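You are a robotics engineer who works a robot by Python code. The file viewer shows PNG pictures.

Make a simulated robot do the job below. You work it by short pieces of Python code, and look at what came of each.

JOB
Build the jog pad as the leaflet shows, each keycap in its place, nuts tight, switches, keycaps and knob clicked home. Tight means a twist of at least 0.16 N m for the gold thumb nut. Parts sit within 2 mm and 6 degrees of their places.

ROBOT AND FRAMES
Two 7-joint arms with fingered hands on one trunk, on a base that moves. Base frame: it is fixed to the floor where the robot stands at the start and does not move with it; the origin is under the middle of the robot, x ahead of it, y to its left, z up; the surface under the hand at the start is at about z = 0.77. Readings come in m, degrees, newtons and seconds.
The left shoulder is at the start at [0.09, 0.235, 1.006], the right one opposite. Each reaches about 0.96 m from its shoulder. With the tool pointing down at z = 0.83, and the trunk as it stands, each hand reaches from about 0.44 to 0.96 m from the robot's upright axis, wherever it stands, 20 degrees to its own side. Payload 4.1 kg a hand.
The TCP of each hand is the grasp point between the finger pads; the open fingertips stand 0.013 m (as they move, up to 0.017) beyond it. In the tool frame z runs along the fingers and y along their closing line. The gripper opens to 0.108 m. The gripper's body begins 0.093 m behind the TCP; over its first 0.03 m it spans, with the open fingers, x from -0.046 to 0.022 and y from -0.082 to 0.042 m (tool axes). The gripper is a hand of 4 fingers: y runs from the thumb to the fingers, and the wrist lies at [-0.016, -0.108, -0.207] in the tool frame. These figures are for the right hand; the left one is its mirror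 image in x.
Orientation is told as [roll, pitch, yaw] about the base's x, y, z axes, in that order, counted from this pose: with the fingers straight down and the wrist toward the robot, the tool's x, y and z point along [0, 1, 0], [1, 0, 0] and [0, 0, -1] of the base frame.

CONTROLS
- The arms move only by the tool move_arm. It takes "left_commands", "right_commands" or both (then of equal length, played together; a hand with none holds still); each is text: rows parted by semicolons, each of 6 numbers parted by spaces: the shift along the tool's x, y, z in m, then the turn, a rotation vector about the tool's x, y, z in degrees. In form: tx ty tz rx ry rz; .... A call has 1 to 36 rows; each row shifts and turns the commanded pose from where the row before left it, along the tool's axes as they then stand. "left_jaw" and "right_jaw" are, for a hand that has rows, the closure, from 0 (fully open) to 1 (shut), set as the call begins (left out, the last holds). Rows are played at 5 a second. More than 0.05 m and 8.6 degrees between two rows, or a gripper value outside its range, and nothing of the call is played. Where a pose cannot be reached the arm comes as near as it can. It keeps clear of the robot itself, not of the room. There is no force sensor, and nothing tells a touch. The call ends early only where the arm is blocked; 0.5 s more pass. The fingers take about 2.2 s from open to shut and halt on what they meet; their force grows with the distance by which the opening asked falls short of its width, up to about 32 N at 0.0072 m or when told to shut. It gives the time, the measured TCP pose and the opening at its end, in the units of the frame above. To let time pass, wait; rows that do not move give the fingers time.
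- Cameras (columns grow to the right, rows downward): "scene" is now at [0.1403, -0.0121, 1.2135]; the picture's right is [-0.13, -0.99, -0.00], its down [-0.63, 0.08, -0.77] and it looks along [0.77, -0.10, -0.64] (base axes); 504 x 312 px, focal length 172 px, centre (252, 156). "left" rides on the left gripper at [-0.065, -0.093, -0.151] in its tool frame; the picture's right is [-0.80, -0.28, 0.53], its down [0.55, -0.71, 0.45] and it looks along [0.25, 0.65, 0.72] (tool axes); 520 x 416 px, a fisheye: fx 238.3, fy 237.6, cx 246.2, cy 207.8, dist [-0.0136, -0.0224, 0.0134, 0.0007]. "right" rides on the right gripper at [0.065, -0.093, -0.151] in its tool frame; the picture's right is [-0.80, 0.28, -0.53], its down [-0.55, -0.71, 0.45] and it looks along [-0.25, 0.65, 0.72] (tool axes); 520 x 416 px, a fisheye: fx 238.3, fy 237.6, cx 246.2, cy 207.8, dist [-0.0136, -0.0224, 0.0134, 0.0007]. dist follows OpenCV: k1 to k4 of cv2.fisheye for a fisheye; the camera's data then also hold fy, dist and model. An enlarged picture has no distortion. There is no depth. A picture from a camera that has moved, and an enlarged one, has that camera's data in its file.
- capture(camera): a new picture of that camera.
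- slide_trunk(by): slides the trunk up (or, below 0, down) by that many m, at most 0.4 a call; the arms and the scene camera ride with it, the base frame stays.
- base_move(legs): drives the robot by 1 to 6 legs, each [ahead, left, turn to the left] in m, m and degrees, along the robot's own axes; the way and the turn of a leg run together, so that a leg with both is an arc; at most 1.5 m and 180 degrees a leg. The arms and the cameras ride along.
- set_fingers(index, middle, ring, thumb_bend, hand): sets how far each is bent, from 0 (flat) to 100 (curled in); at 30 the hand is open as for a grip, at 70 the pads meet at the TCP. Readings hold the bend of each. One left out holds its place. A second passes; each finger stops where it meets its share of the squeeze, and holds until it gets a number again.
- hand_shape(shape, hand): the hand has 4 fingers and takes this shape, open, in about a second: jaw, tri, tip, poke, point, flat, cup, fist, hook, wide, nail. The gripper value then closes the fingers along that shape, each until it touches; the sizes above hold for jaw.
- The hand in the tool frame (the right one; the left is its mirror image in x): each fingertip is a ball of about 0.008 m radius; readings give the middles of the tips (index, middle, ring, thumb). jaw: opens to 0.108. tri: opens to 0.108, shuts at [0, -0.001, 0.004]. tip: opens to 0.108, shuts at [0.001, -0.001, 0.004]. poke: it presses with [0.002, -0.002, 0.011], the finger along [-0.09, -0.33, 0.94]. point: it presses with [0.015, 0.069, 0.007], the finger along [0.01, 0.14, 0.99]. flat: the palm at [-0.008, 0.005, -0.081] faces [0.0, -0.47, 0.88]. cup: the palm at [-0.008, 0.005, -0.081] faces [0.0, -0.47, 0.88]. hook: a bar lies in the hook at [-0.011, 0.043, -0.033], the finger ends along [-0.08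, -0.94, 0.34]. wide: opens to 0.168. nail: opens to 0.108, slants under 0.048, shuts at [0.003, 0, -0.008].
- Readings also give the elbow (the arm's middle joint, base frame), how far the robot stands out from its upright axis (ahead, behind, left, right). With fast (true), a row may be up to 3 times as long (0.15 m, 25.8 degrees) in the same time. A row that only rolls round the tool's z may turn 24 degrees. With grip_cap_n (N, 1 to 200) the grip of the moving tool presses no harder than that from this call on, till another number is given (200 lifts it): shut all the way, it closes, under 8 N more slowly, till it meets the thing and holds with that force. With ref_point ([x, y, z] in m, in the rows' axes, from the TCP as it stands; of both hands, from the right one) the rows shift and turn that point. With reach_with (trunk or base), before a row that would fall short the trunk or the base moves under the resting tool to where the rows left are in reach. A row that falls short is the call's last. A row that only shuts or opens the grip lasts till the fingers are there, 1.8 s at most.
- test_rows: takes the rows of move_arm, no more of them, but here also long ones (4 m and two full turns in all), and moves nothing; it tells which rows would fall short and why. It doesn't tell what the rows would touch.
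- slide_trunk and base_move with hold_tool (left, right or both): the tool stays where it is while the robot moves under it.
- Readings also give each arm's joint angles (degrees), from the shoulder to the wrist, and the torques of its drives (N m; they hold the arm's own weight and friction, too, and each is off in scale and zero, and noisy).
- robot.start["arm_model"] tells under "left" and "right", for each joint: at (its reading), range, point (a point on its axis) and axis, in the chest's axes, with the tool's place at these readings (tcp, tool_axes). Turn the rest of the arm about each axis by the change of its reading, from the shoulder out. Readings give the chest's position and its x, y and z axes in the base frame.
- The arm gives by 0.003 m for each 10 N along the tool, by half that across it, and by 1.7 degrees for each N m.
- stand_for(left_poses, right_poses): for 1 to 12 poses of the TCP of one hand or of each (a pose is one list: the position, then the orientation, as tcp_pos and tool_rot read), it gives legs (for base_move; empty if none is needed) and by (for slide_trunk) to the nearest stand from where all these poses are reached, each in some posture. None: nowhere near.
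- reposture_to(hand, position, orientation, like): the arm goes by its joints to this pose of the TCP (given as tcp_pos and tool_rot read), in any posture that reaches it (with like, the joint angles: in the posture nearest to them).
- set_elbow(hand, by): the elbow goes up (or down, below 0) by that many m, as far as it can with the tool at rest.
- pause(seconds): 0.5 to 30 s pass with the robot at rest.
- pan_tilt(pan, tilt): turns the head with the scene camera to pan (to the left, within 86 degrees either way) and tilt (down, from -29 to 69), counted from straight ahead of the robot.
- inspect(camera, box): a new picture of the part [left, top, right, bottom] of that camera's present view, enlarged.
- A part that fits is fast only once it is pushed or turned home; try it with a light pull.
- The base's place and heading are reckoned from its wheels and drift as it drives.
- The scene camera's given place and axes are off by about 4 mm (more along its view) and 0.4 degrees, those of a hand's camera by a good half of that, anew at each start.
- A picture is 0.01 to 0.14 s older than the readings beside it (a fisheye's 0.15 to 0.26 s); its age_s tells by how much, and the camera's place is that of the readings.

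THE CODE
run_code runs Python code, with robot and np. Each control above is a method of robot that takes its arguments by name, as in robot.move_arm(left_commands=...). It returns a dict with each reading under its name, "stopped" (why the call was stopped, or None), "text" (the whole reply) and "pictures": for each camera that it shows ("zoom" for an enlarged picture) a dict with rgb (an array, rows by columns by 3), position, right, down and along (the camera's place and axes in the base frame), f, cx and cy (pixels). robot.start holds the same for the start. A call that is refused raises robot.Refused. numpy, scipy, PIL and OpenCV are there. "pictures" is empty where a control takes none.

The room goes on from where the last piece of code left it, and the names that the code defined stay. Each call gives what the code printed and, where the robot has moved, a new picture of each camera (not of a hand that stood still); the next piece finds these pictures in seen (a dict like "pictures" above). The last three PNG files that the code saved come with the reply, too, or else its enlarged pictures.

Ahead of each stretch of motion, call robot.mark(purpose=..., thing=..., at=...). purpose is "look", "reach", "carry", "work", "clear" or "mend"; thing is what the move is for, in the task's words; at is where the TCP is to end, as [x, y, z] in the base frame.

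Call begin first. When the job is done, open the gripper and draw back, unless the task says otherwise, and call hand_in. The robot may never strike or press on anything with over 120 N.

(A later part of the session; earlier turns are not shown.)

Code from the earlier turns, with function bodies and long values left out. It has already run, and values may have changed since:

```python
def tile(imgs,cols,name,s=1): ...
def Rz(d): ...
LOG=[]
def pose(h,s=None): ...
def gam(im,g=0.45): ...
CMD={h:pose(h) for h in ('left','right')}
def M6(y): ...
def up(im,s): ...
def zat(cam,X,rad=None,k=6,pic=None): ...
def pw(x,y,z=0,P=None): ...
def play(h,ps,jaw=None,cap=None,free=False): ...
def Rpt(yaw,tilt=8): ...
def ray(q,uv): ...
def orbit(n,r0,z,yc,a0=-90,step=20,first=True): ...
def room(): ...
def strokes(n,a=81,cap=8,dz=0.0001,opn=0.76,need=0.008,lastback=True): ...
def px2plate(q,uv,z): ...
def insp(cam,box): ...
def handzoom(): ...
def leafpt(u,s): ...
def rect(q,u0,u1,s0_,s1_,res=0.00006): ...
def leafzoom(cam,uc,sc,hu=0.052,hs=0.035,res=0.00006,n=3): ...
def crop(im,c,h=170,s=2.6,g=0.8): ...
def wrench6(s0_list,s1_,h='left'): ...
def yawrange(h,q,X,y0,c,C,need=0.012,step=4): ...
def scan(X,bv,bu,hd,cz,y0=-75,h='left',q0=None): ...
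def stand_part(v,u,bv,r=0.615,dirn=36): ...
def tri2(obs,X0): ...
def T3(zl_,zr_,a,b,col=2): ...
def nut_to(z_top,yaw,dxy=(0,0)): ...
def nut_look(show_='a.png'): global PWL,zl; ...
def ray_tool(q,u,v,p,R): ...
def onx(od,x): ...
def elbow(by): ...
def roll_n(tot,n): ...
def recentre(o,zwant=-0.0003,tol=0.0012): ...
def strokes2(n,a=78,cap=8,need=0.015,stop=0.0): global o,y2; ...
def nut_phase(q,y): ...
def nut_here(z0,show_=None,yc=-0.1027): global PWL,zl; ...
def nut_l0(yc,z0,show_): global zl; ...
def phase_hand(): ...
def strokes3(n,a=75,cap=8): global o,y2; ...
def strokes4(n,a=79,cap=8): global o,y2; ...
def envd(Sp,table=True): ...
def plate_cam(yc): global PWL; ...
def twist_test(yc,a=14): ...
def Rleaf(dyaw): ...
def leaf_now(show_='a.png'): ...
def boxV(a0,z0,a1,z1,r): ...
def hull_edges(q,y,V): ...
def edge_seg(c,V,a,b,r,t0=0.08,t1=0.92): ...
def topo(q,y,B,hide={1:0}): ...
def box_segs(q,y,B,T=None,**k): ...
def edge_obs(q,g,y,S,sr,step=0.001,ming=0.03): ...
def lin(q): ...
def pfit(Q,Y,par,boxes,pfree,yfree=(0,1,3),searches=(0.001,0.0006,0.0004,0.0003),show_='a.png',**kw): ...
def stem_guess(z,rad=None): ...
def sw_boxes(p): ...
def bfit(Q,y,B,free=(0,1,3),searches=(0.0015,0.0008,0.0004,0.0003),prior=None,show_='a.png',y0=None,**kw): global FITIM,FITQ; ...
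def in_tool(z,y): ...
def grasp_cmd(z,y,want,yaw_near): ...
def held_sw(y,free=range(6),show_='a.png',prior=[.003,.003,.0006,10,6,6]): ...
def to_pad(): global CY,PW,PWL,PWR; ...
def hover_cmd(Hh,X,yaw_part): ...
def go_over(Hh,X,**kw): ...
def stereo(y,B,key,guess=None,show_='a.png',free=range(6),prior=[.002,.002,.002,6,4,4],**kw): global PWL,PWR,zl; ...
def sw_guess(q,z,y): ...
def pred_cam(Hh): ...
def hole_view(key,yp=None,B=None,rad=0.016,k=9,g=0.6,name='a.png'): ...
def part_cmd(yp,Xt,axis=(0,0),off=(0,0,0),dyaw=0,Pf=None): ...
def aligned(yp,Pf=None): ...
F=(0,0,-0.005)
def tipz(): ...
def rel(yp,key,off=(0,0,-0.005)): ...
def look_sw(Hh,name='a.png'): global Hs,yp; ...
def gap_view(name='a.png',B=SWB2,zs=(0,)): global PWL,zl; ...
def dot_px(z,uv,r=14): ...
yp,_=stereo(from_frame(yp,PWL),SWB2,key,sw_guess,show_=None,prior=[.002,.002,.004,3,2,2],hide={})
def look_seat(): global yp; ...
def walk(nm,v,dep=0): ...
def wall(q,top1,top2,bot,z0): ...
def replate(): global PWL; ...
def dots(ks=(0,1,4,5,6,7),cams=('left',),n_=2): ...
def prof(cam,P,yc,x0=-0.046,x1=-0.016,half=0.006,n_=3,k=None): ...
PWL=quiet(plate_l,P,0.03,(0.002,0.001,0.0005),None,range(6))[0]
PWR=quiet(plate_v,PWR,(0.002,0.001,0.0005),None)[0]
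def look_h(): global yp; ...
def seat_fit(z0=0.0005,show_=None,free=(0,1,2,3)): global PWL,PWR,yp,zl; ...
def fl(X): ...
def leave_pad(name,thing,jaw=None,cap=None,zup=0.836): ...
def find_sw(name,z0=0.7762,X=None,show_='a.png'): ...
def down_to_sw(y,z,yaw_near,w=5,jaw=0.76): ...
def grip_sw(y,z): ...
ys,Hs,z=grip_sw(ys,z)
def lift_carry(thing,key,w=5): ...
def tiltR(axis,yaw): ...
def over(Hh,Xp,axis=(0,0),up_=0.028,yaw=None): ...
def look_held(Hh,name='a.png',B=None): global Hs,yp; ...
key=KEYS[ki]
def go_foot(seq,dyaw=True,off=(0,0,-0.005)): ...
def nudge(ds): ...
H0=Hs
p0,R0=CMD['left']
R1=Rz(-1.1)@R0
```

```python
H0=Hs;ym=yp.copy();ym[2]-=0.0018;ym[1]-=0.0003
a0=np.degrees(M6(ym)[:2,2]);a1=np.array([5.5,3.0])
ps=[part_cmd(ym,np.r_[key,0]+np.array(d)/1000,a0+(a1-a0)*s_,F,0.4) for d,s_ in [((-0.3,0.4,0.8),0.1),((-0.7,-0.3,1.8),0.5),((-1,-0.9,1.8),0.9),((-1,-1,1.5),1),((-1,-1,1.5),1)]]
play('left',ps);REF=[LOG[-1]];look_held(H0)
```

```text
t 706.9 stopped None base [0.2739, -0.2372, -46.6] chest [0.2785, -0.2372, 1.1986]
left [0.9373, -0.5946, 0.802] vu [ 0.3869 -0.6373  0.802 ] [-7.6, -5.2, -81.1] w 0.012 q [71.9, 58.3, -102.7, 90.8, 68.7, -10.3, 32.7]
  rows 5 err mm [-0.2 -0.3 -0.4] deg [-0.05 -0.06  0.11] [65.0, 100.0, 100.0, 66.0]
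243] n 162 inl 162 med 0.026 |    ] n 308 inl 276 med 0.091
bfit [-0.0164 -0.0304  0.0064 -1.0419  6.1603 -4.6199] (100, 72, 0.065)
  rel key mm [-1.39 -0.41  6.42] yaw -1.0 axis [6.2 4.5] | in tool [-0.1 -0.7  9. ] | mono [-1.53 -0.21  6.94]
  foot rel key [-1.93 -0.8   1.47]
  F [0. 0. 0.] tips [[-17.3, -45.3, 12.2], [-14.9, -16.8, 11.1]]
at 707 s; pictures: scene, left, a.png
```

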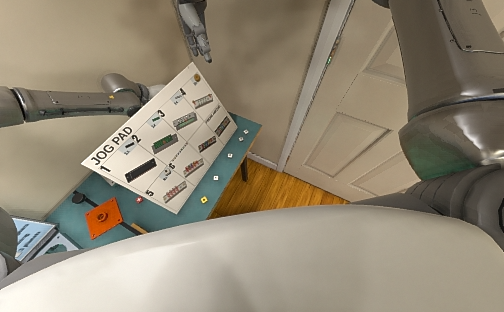

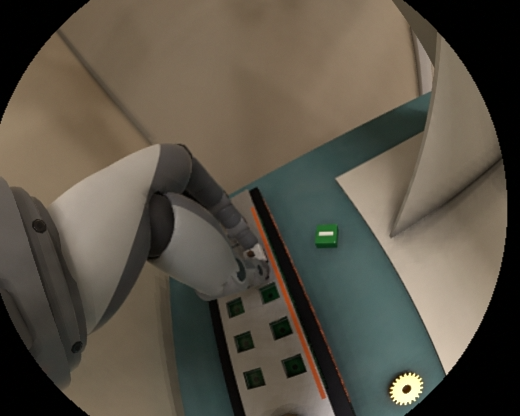

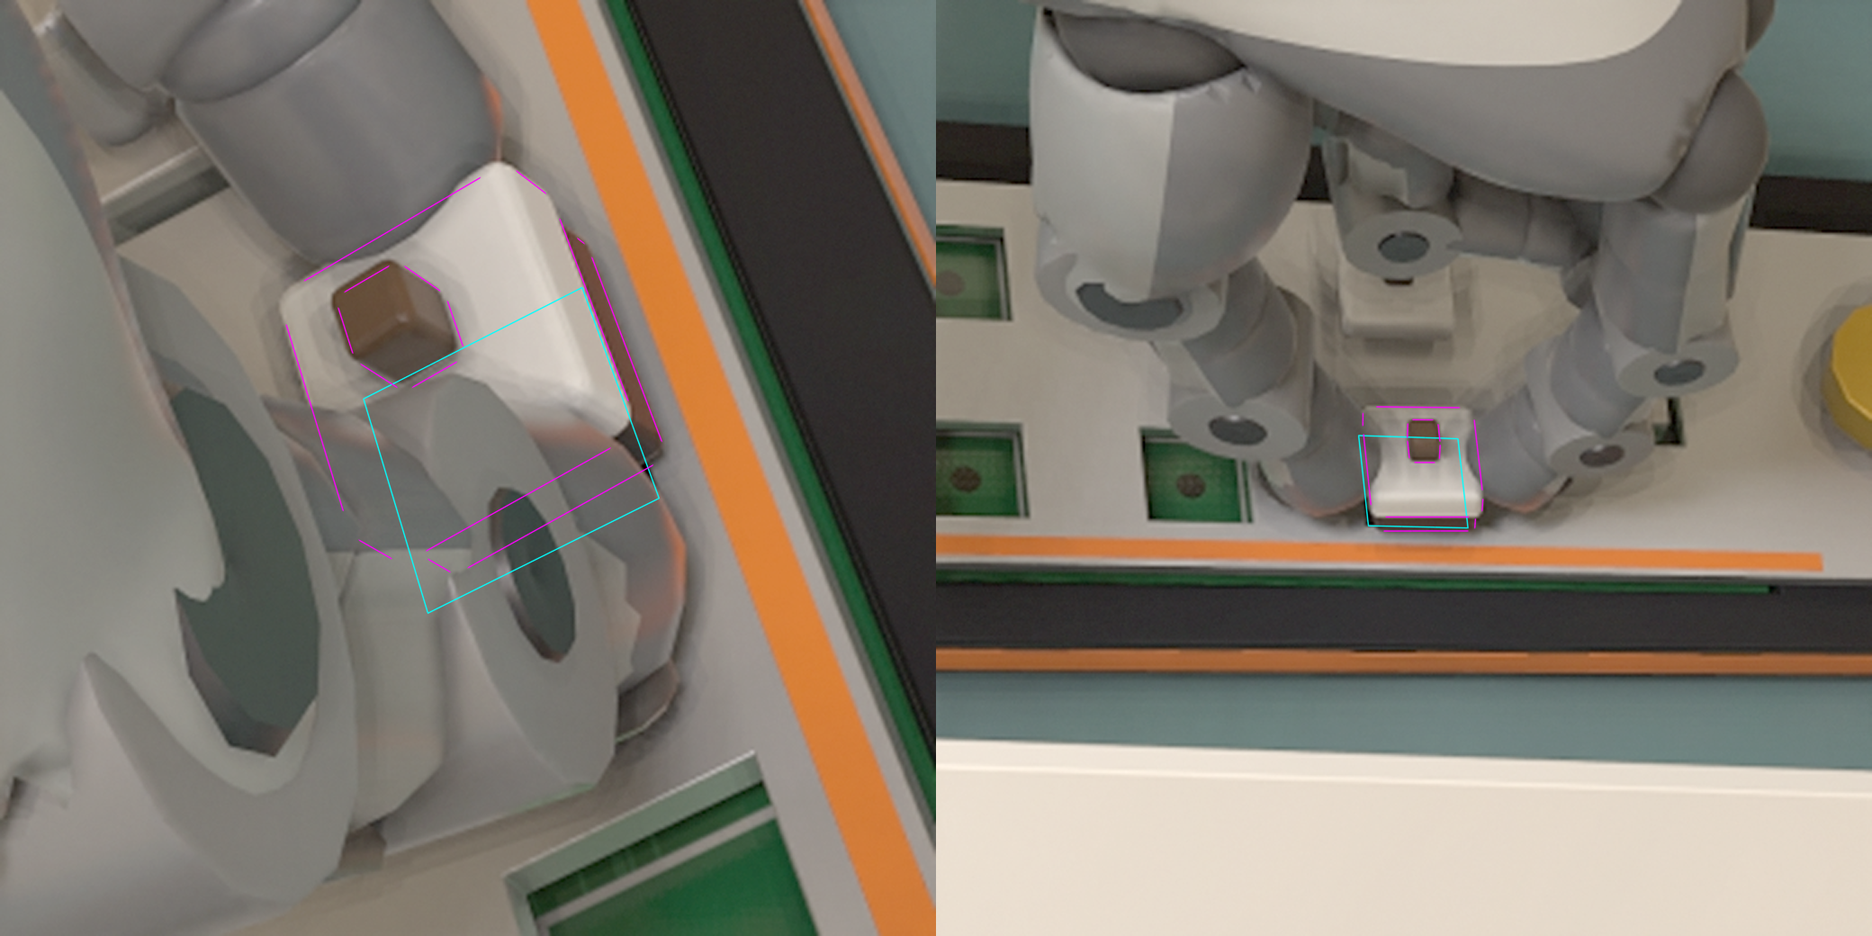

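```python
H0=Hs
go_foot([(-1.6,-0.9,0.7),(-1.3,-0.9,0.1),(-0.8,-0.5,0),(-0.2,0,-0.1),(0.4,0.5,-0.2),(0.8,0.9,-0.4),(0.6,0.7,-0.9),(0.3,0.4,-1.3),(0.3,0.4,-1.3)],dyaw=False)
look_held(H0)
```

```text
t 709.2 stopped None base [0.2738, -0.2372, -46.6] chest [0.2777, -0.2374, 1.2001]
left [0.9395, -0.5935, 0.8003] vu [ 0.3892 -0.6365  0.8003] [-7.7, -5.2, -81.0] w 0.0119 q [72.2, 58.1, -103.4, 90.4, 69.8, -9.8, 32.0]
  rows 9 err mm [-0.  -0.7  0.7] deg [-0.07  0.04  0.2 ] [65.0, 100.0, 100.0, 66.0]
234] n 170 inl 170 med 0.034 |    ] n 308 inl 274 med 0.092
bfit [-0.0143 -0.0298  0.0048 -0.5151  6.4373 -3.1031] (101, 61, 0.085)
  rel key mm [0.73 0.25 4.8 ] yaw -0.5 axis [6.4 3. ] | in tool [ 0.  -0.5  9.5] | mono [0.51 0.62 5.87]
  foot rel key [ 0.16 -0.02 -0.16]
  F [1.5 1.7 4.5] tips [[-15.2, -44.4, 11.1], [-14.2, -17.3, 10.0]]
at 709 s; pictures: scene, a.png
```

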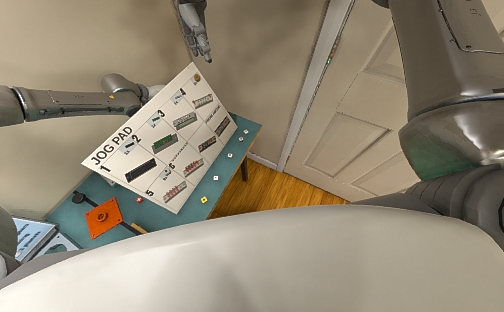

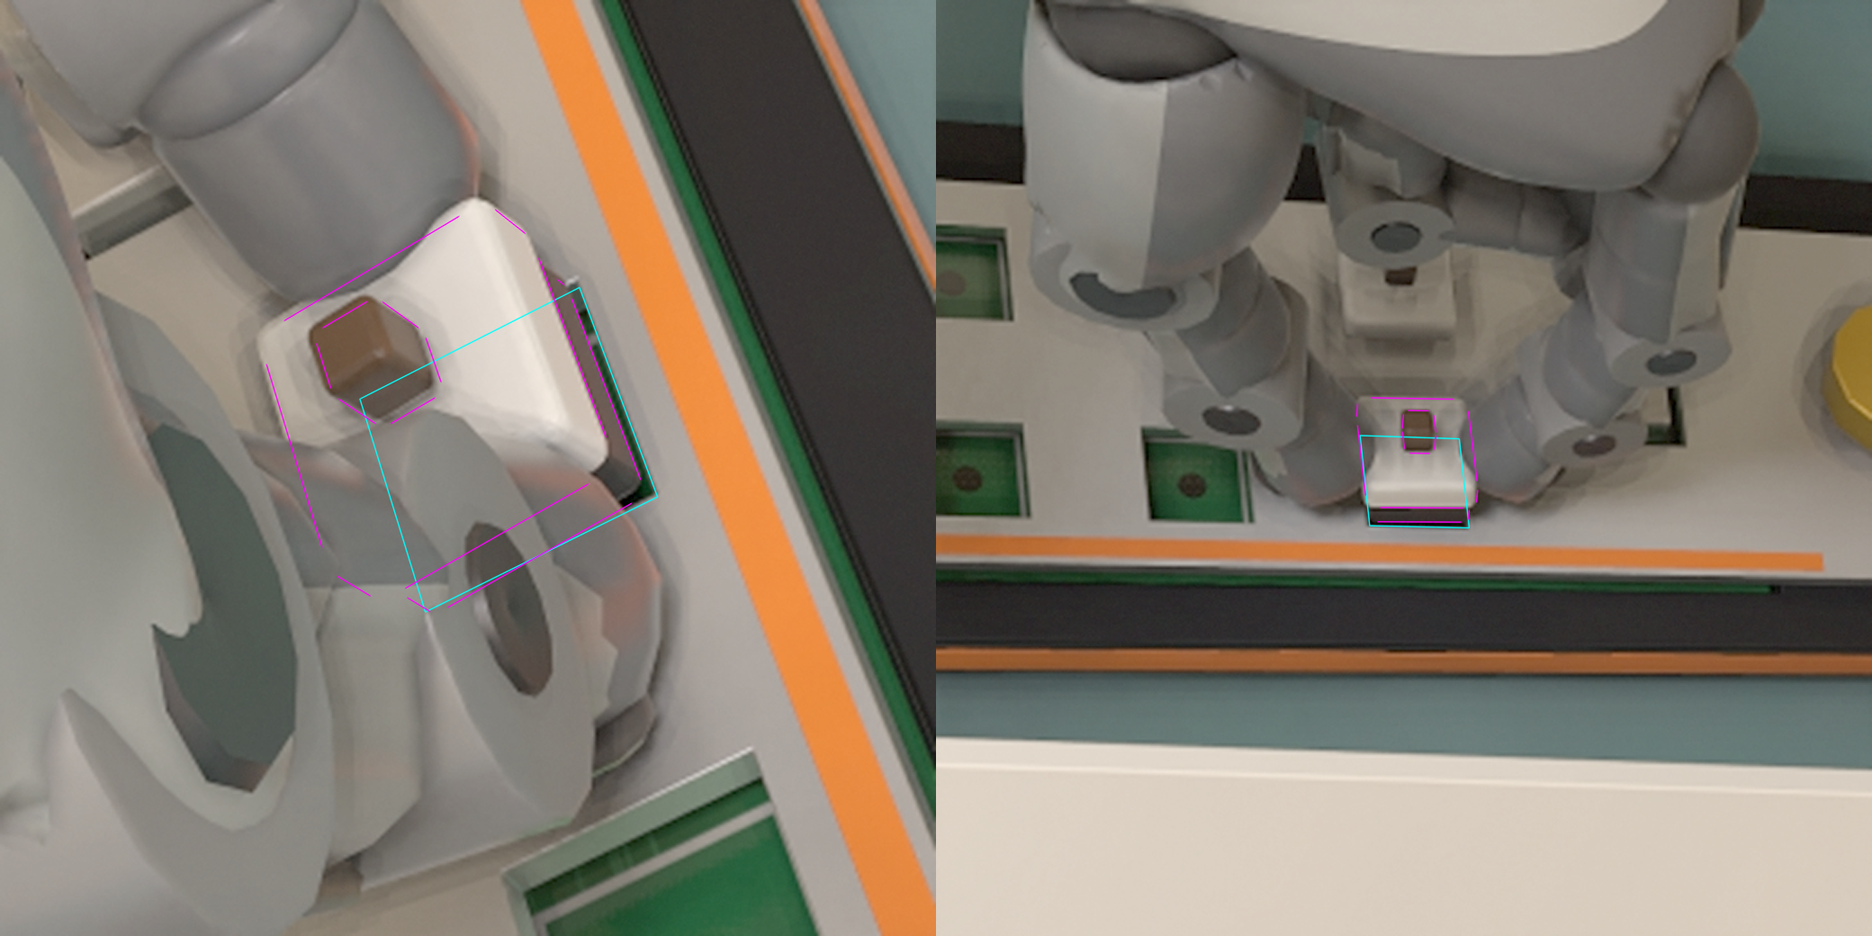

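```python
H0=Hs
nudge([(-0.5,-0.2,0.6),(-1.1,-0.5,0.7),(-1.6,-0.9,0.5),(-1.6,-0.9,0.3),(-1.6,-0.9,0.3)])
look_held(H0)
```

```text
t 710.7 stopped None base [0.2739, -0.2372, -46.6] chest [0.278, -0.2376, 1.2]
left [0.9388, -0.5944, 0.8011] vu [ 0.3884 -0.6373  0.8011] [-7.6, -5.2, -81.2] w 0.0119 q [71.9, 58.2, -102.9, 90.6, 69.0, -10.2, 32.4]
  rows 5 err mm [ 0.7 -0.5  1.2] deg [-0.05 -0.06  0.01] [65.0, 100.0, 100.0, 66.0]
536] n 164 inl 164 med 0.025 |     ] n 308 inl 279 med 0.09
bfit [-0.0156 -0.0301  0.0054 -0.6548  7.4454 -3.267 ] (97, 79, 0.047)
  rel key mm [-0.61 -0.11  5.4 ] yaw -0.7 axis [7.4 3.2] | in tool [-0.2 -0.7  8.8] | mono [-0.66  0.02  5.77]
  foot rel key [-1.26 -0.39  0.45]
  F [-1.2 -1.1  1.6] tips [[-16.4, -44.9, 11.0], [-15.3, -17.9, 9.9]]
at 711 s; pictures: scene, a.png
```

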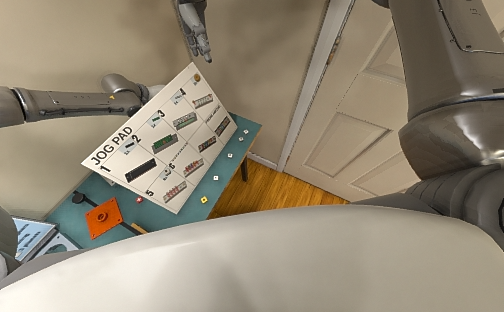

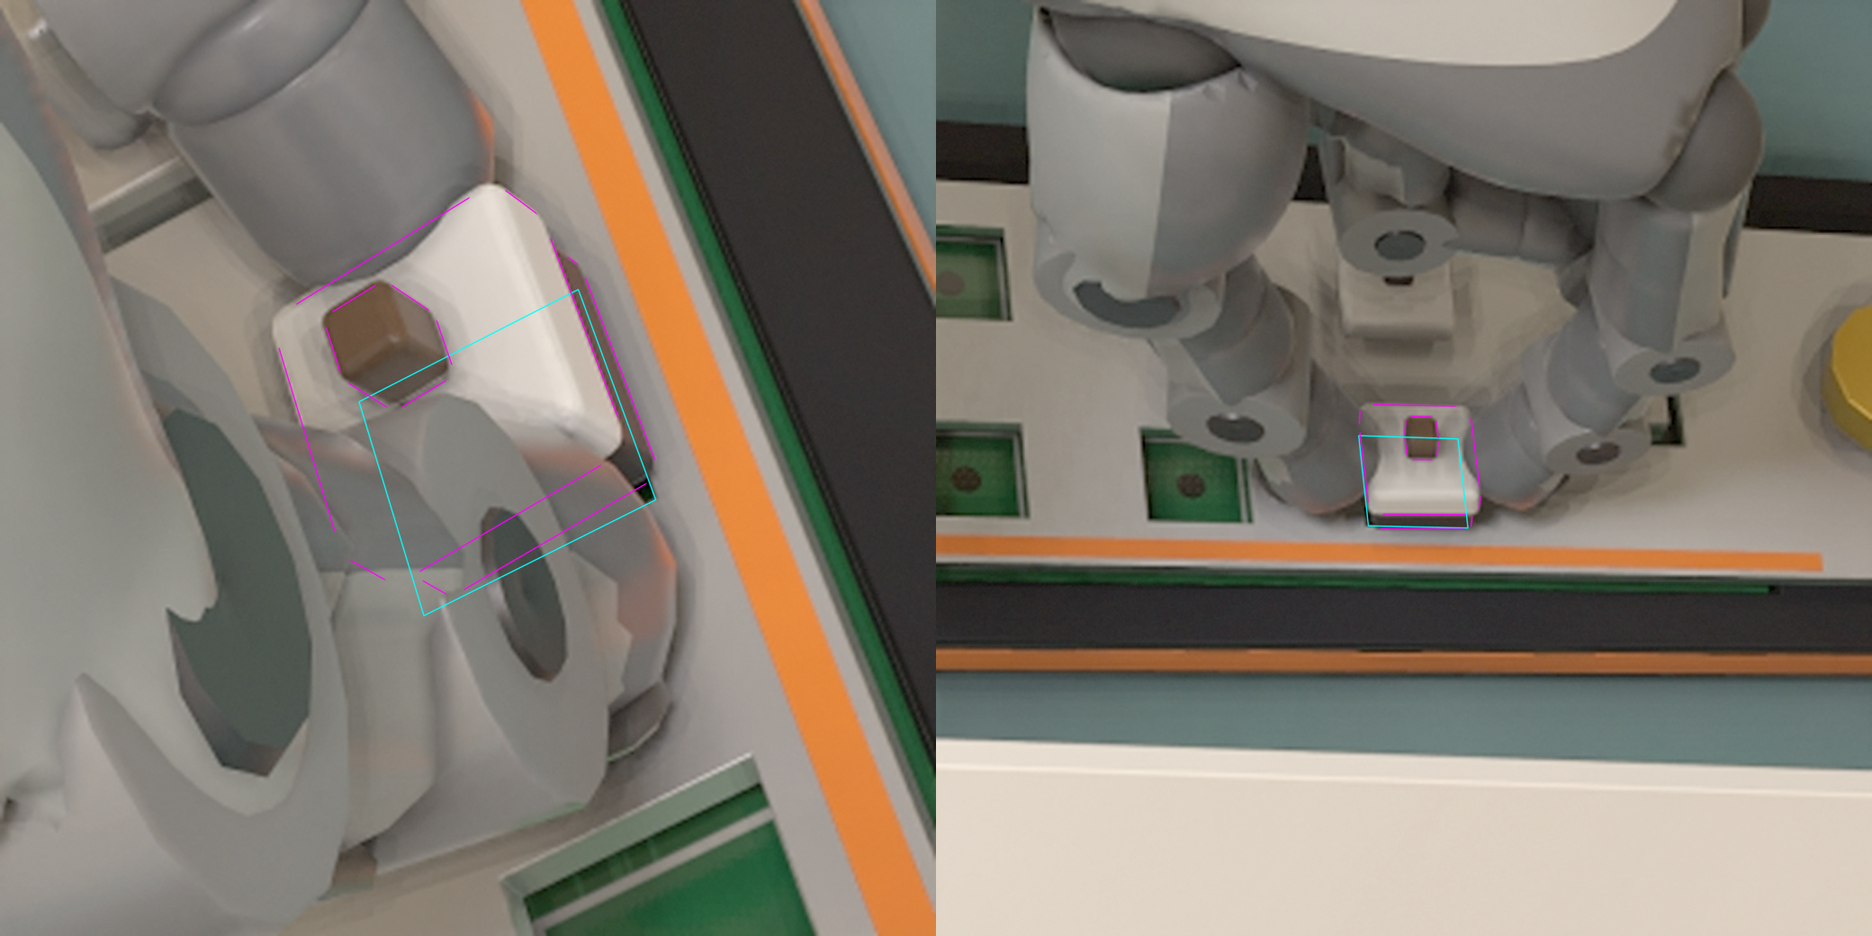

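```python
H0=Hs
nudge([(0.2,0.4,-0.1),(0.3,0.9,-0.3),(0.4,1.2,-0.6),(0.9,1.2,-0.8),(1.5,1.1,-0.9),(2.0,1.0,-1.1),(2.0,1.0,-1.3)])
look_held(H0)
```

```text
t 712.6 stopped None base [0.2738, -0.2372, -46.6] chest [0.2775, -0.2374, 1.2]
left [0.9404, -0.5929, 0.7998] vu [ 0.3901 -0.636   0.7998] [-7.7, -5.1, -81.1] w 0.0122 q [72.4, 58.1, -103.7, 90.3, 70.2, -9.6, 31.6]
  rows 7 err mm [ 0.5 -0.3  1.2] deg [0.03 0.06 0.1 ] [64.0, 100.0, 100.0, 66.0]
049] n 170 inl 170 med 0.024 |    ] n 312 inl 272 med 0.089
bfit [-0.014  -0.0301  0.0048 -0.2466  6.4257 -2.4005] (100, 76, 0.089)
  rel key mm [ 1.04 -0.12  4.78] yaw -0.2 axis [6.4 2.4] | in tool [-0.  -0.3  9.4] | mono [0.81 0.18 5.71]
  foot rel key [ 0.48 -0.33 -0.18]
  F [2.9 1.7 6. ] tips [[-14.9, -44.6, 10.9], [-13.8, -17.5, 9.8]]
at 713 s; pictures: scene, a.png
```

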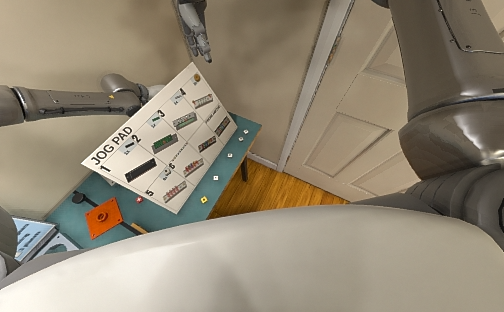

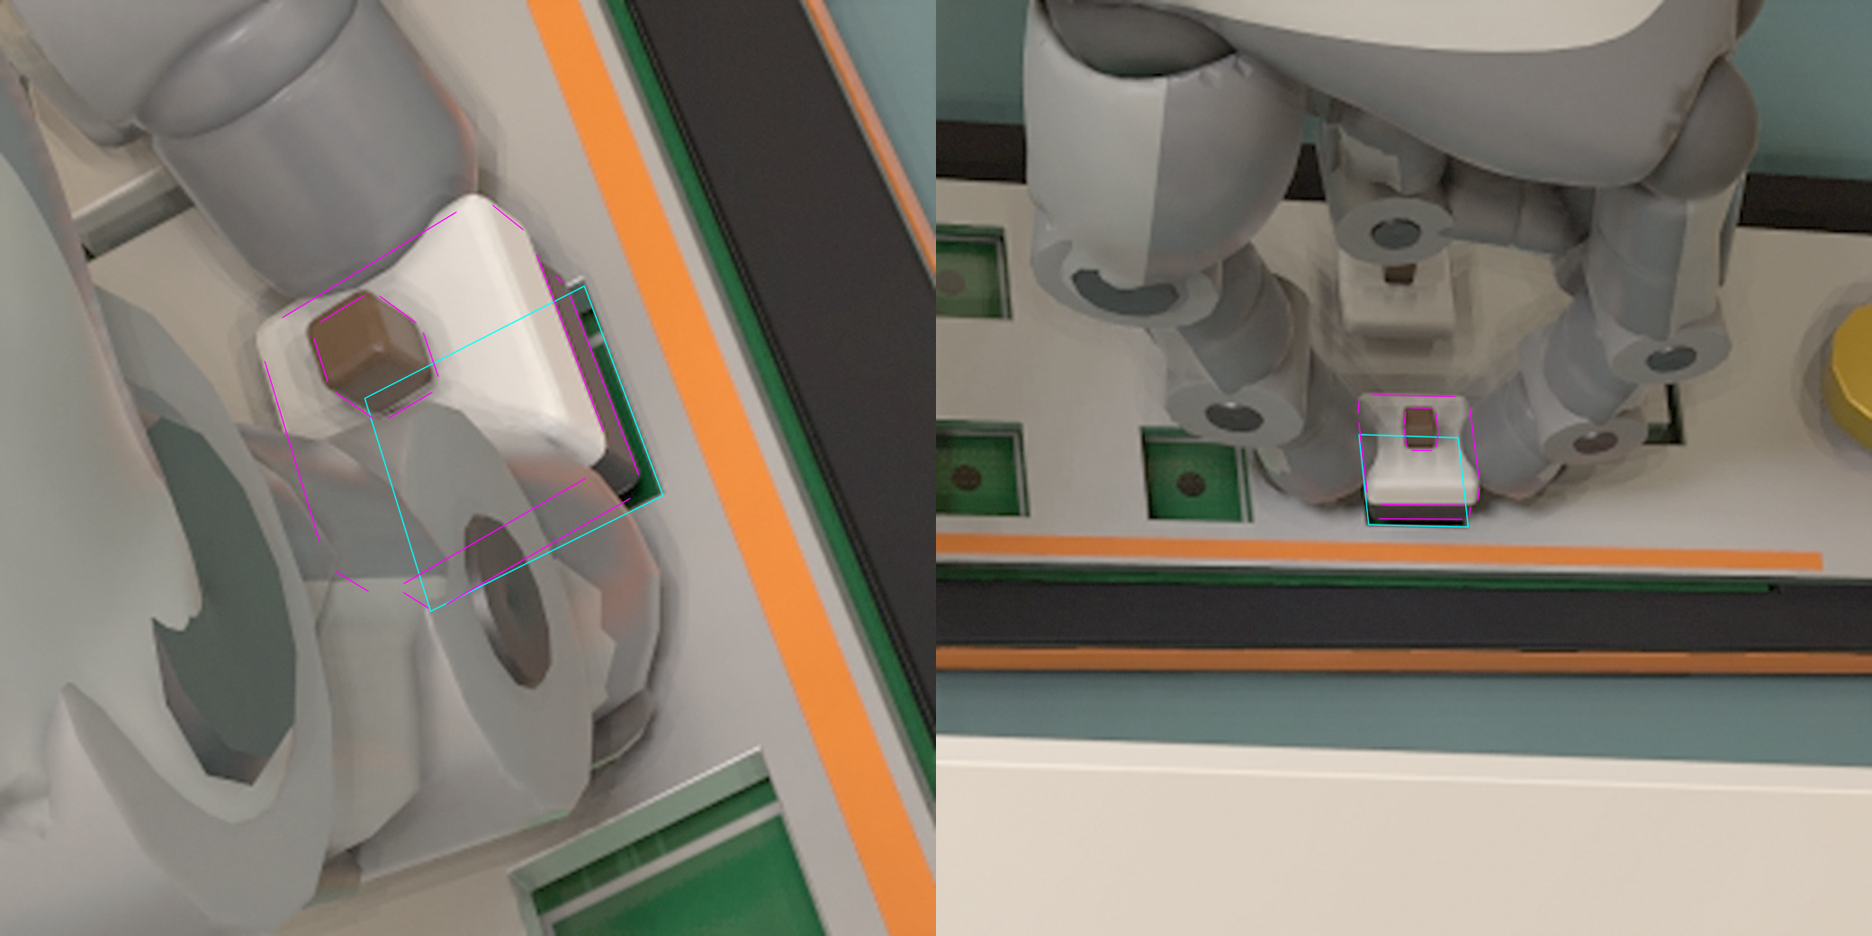

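```python
H0=Hs;ym=yp.copy();LC=np.array([0.0069,0.0069,-0.005]);Xc=yp[:3]+M6(yp)@LC;a0=np.degrees(M6(ym)[:2,2]);a1=a0-[4.5,1.5]
ps=[part_cmd(ym,Xc+np.array(d)/1000,a0+(a1-a0)*s_,LC,0) for d,s_ in [((-0.4,0.1,0.3),0.15),((-0.7,0.2,0.5),0.4),((-0.9,0.2,0.6),0.7),((-1.0,0.2,0.6),0.9),((-1.0,0.2,0.5),1),((-1.0,0.2,0.5),1)]]
play('left',ps);look_held(H0)
```

```text
t 714.3 stopped None base [0.2739, -0.2372, -46.6] chest [0.2777, -0.2373, 1.2001]
left [0.9386, -0.5933, 0.7987] vu [ 0.3883 -0.6362  0.7987] [-3.5, -3.4, -81.4] w 0.0116 q [69.1, 58.2, -98.4, 91.8, 59.2, -16.5, 37.4]
  rows 6 err mm [ 0.7 -0.2  0.2] deg [ 0.24 -0.01  0.11] [65.0, 100.0, 100.0, 66.0]
87 ] n 167 inl 166 med 0.025 |    ] n 283 inl 261 med 0.093
bfit [-0.0156 -0.0293  0.005  -0.4901  2.5716 -0.3633] (98, 82, 0.037)
  rel key mm [-0.58  0.72  4.99] yaw -0.5 axis [2.6 0.3] | in tool [-0.3 -0.6  8.3] | mono [-0.57  0.65  4.93]
  foot rel key [-0.8   0.69 -0.01]
  F [-1.4 -2.1  3.8] tips [[-16.8, -44.3, 9.5], [-15.6, -17.3, 9.3]]
at 714 s; pictures: scene, left, a.png
```

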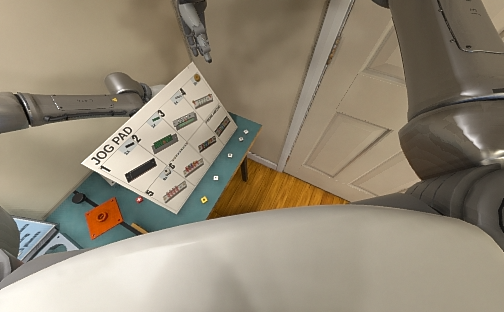

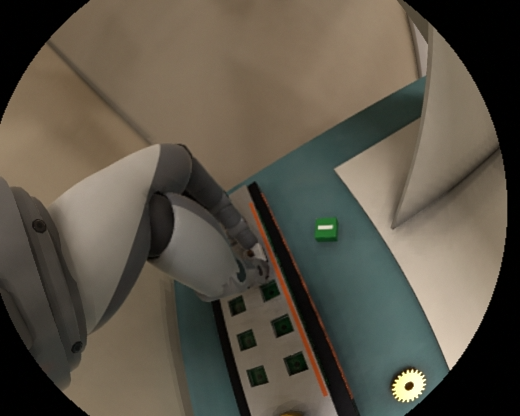

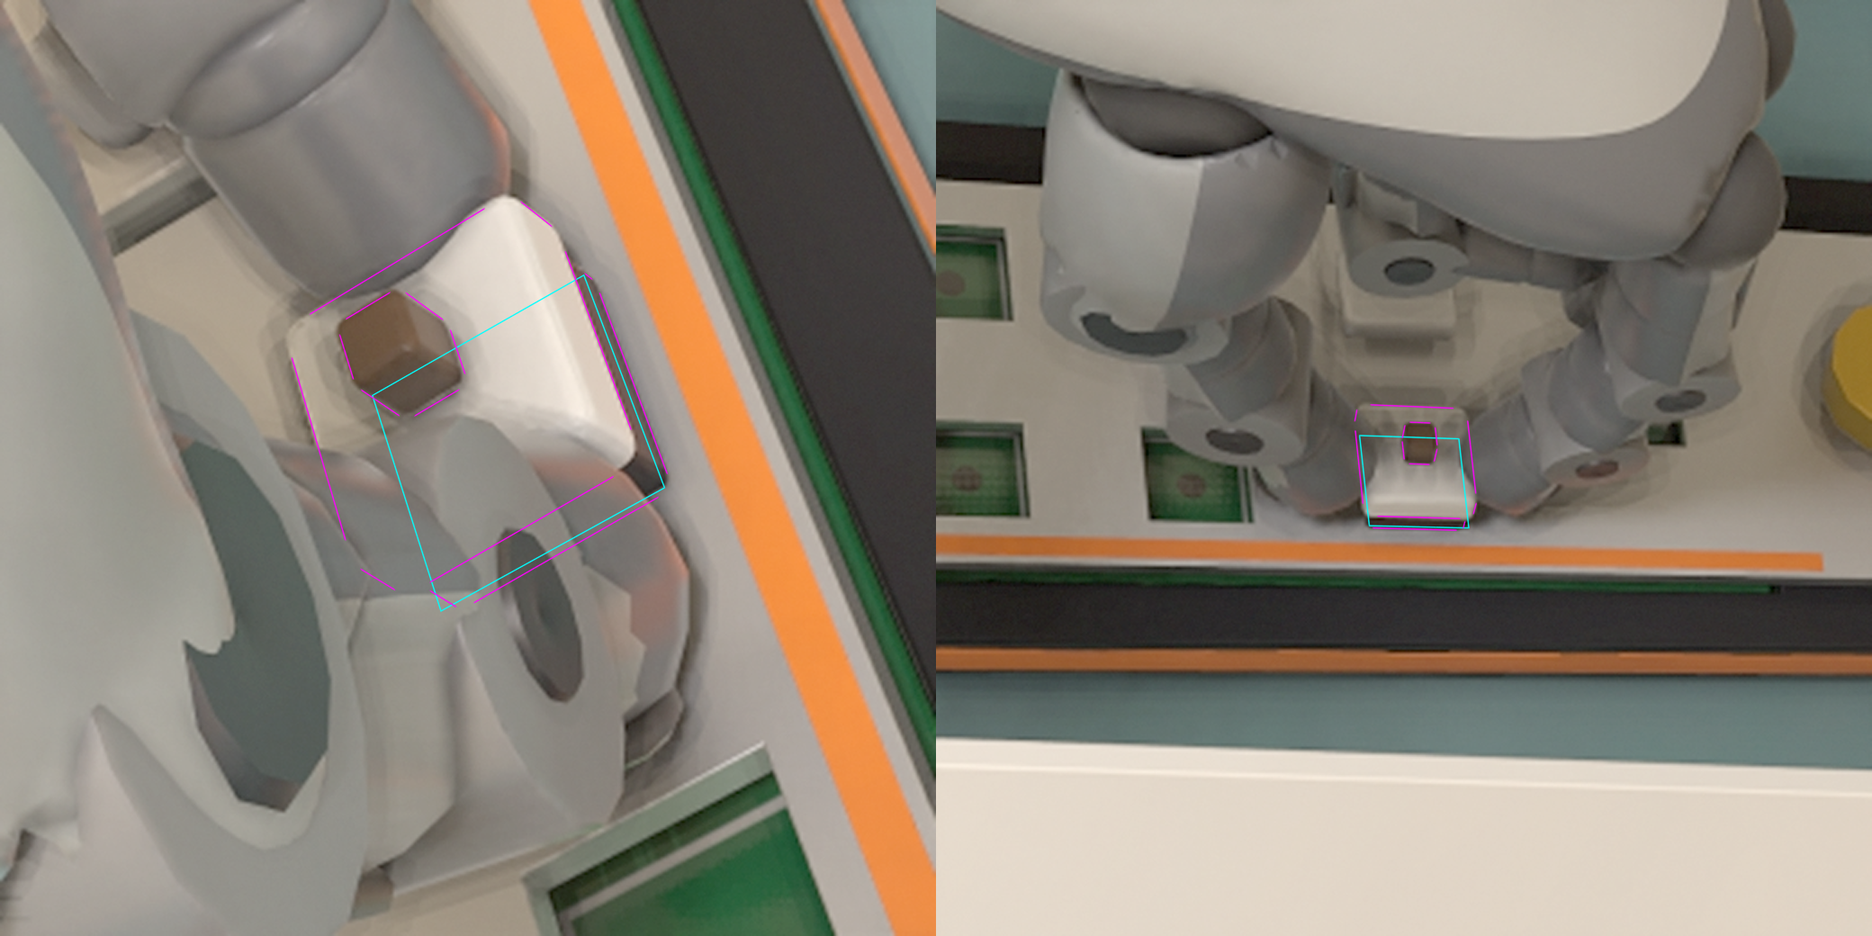

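```python
import inspect as _insp
look_held(Hs)
z1=zat('left',pw(*key,0.002,PWL),0.03);z2=zat('right',pw(*key,0.002,PWR),k=9)
tile([up(gam(z1['rgb'],0.8),2),up(gam(z2['rgb'],0.8),2)],2,'b.png',0.8)
pl=robot.capture(camera='left')['pictures']['left']['rgb'];pr=robot.capture(camera='right')['pictures']['right']['rgb']
tile([pl,pr],2,'c.png',1.5)
```

```text
882] n 167 inl 164 med 0.025 |    ] n 283 inl 259 med 0.094
bfit [-0.0156 -0.0293  0.005  -0.5082  2.6049 -0.3445] (99, 82, 0.042)
  rel key mm [-0.58  0.72  5.  ] yaw -0.5 axis [2.6 0.3] | in tool [-0.3 -0.6  8.3] | mono [-0.59  0.66  5.  ]
  foot rel key [-0.8   0.69  0.01]
  F [-1.4 -2.1  3.8] tips [[-16.8, -44.3, 9.5], [-15.6, -17.3, 9.3]]
at 714 s; pictures: a.png, b.png, c.png
```

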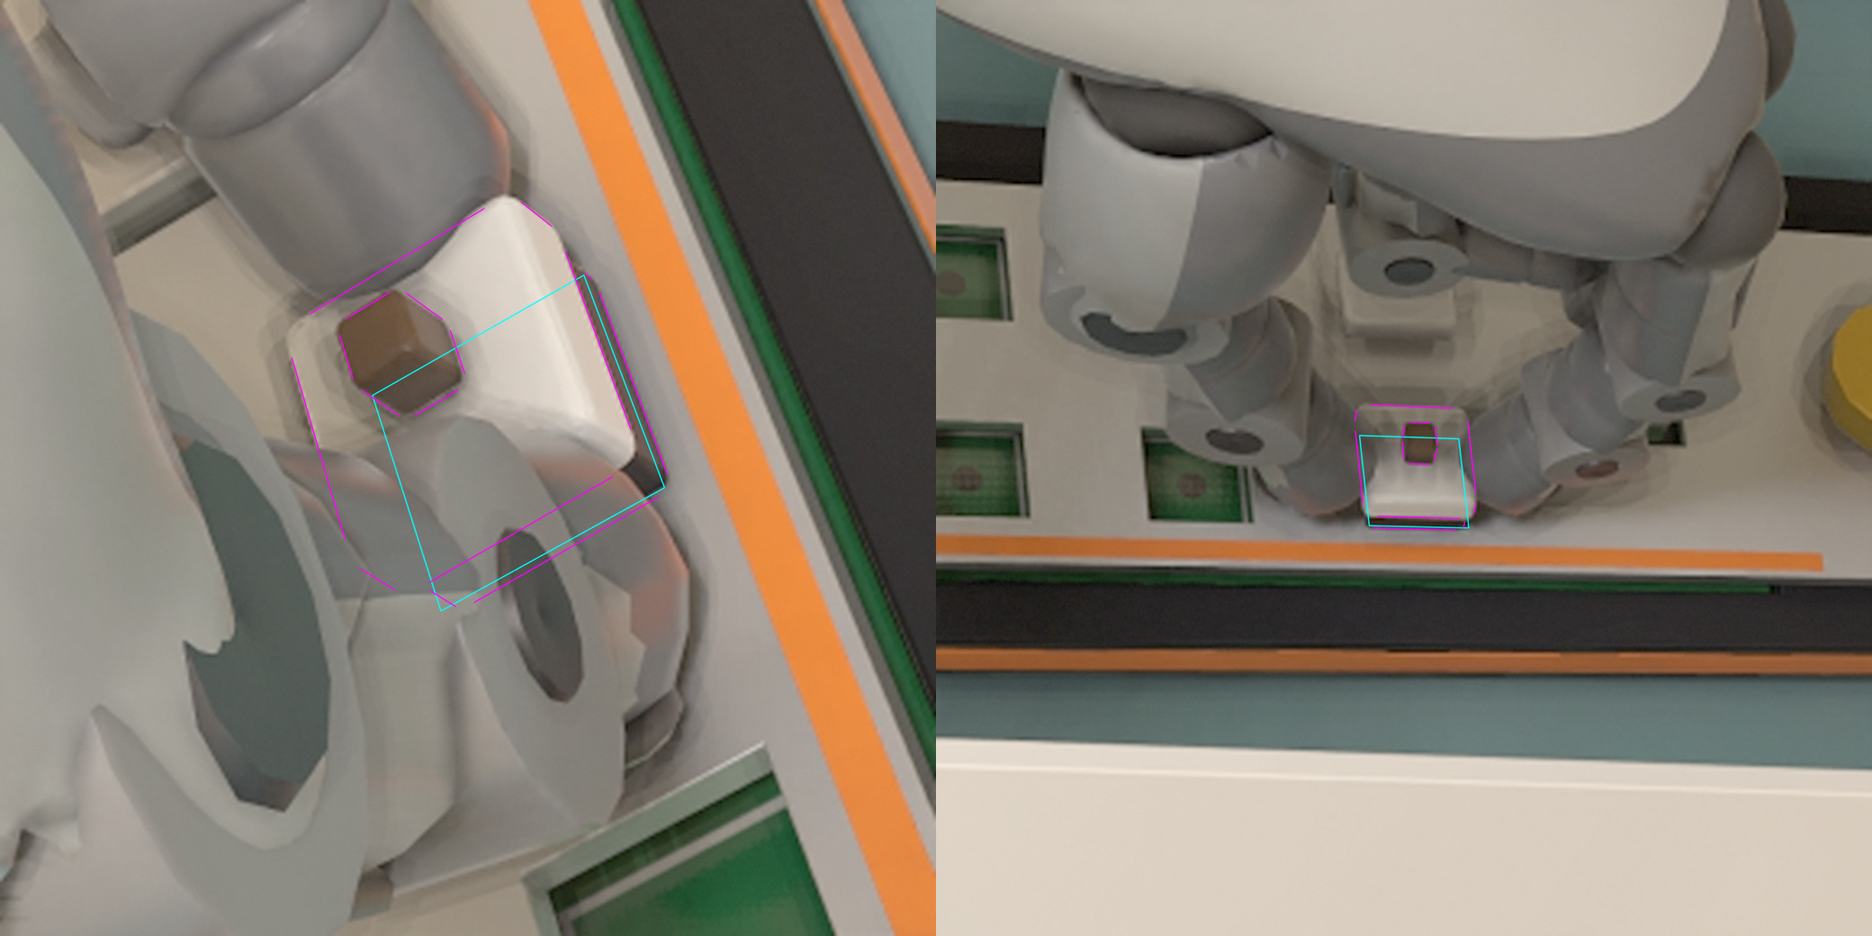

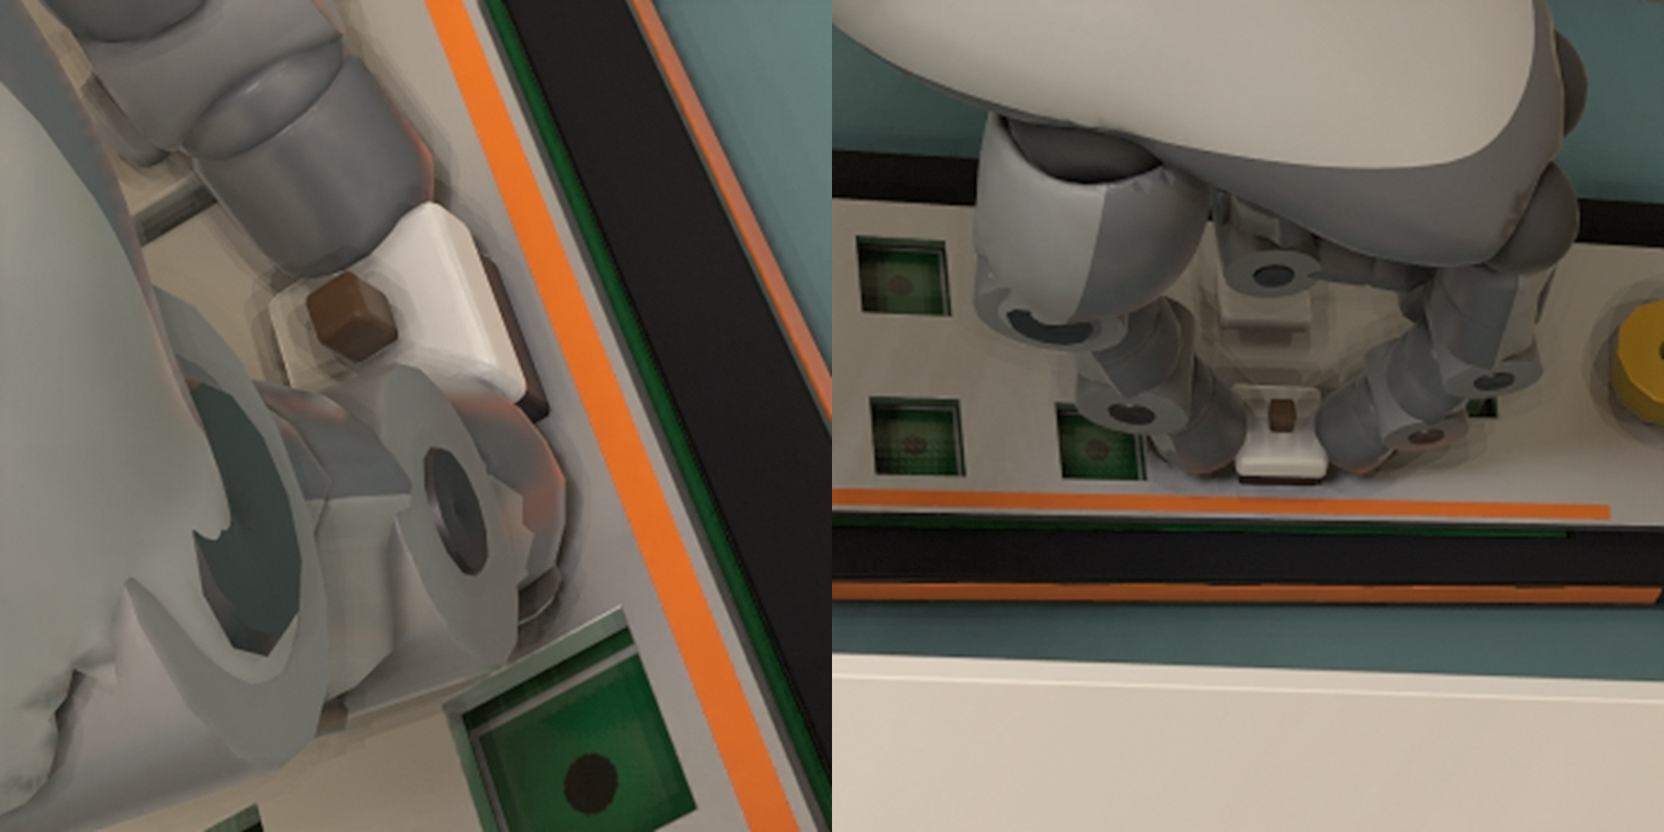

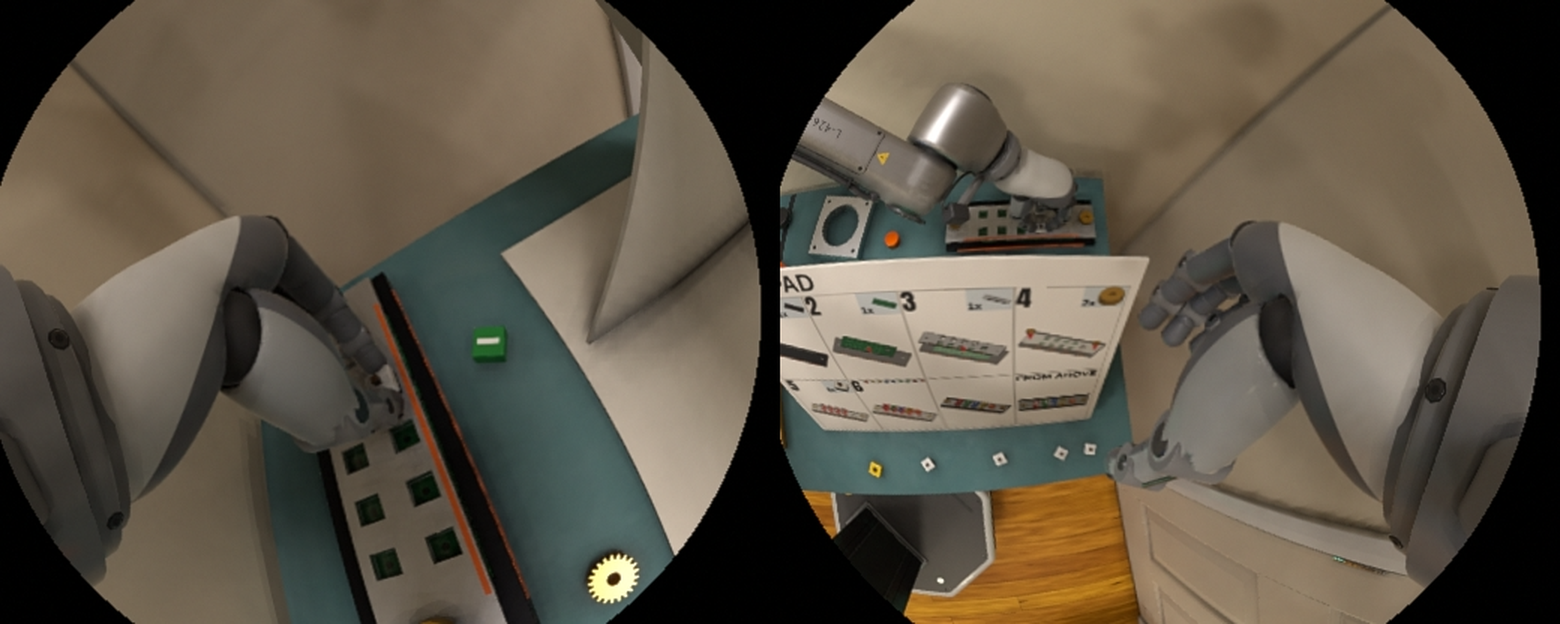

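```python
print('cmd-meas (plate)',np.round(M6(PWL).T@(CMD['left'][0]-pose('left')[0])*1000,2))
nudge([(0.4,-0.6,0.3),(0.6,-1.2,0.5),(0.6,-1.7,0.5),(0.6,-2.1,0.5),(0.6,-2.5,0.5),(0.6,-2.9,0.5)])
look_held(Hs)
print('cmd-meas (plate)',np.round(M6(PWL).T@(CMD['left'][0]-pose('left')[0])*1000,2))
```

```text
cmd-meas (plate) [-0.66  0.25 -0.17]
t 716.0 stopped None base [0.2739, -0.2372, -46.6] chest [0.2775, -0.2371, 1.2001]
left [0.9372, -0.5949, 0.8005] vu [ 0.3867 -0.6376  0.8005] [-3.6, -3.3, -81.4] w 0.0111 q [69.4, 57.9, -98.6, 91.5, 59.8, -16.5, 37.2]
  rows 6 err mm [-1.7  1.   1.5] deg [0.32 0.11 0.1 ] [65.0, 100.0, 100.0, 67.0]
808] n 171 inl 171 med 0.026 |    ] n 283 inl 265 med 0.092
bfit [-0.0157 -0.0307  0.0049 -1.0419  2.8233 -2.8875] (100, 66, 0.082)
  rel key mm [-0.72 -0.67  4.88] yaw -1.0 axis [2.9 2.8] | in tool [-0.1 -0.9  9.1] | mono [-0.81 -0.1   5.19]
  foot rel key [-0.97 -0.92 -0.11]
  F [-0.8  0.5  4.6] tips [[-16.4, -44.1, 11.1], [-15.8, -17.6, 9.9]]
cmd-meas (plate) [ 1.54 -1.26 -1.48]
at 716 s; pictures: scene, a.png
```

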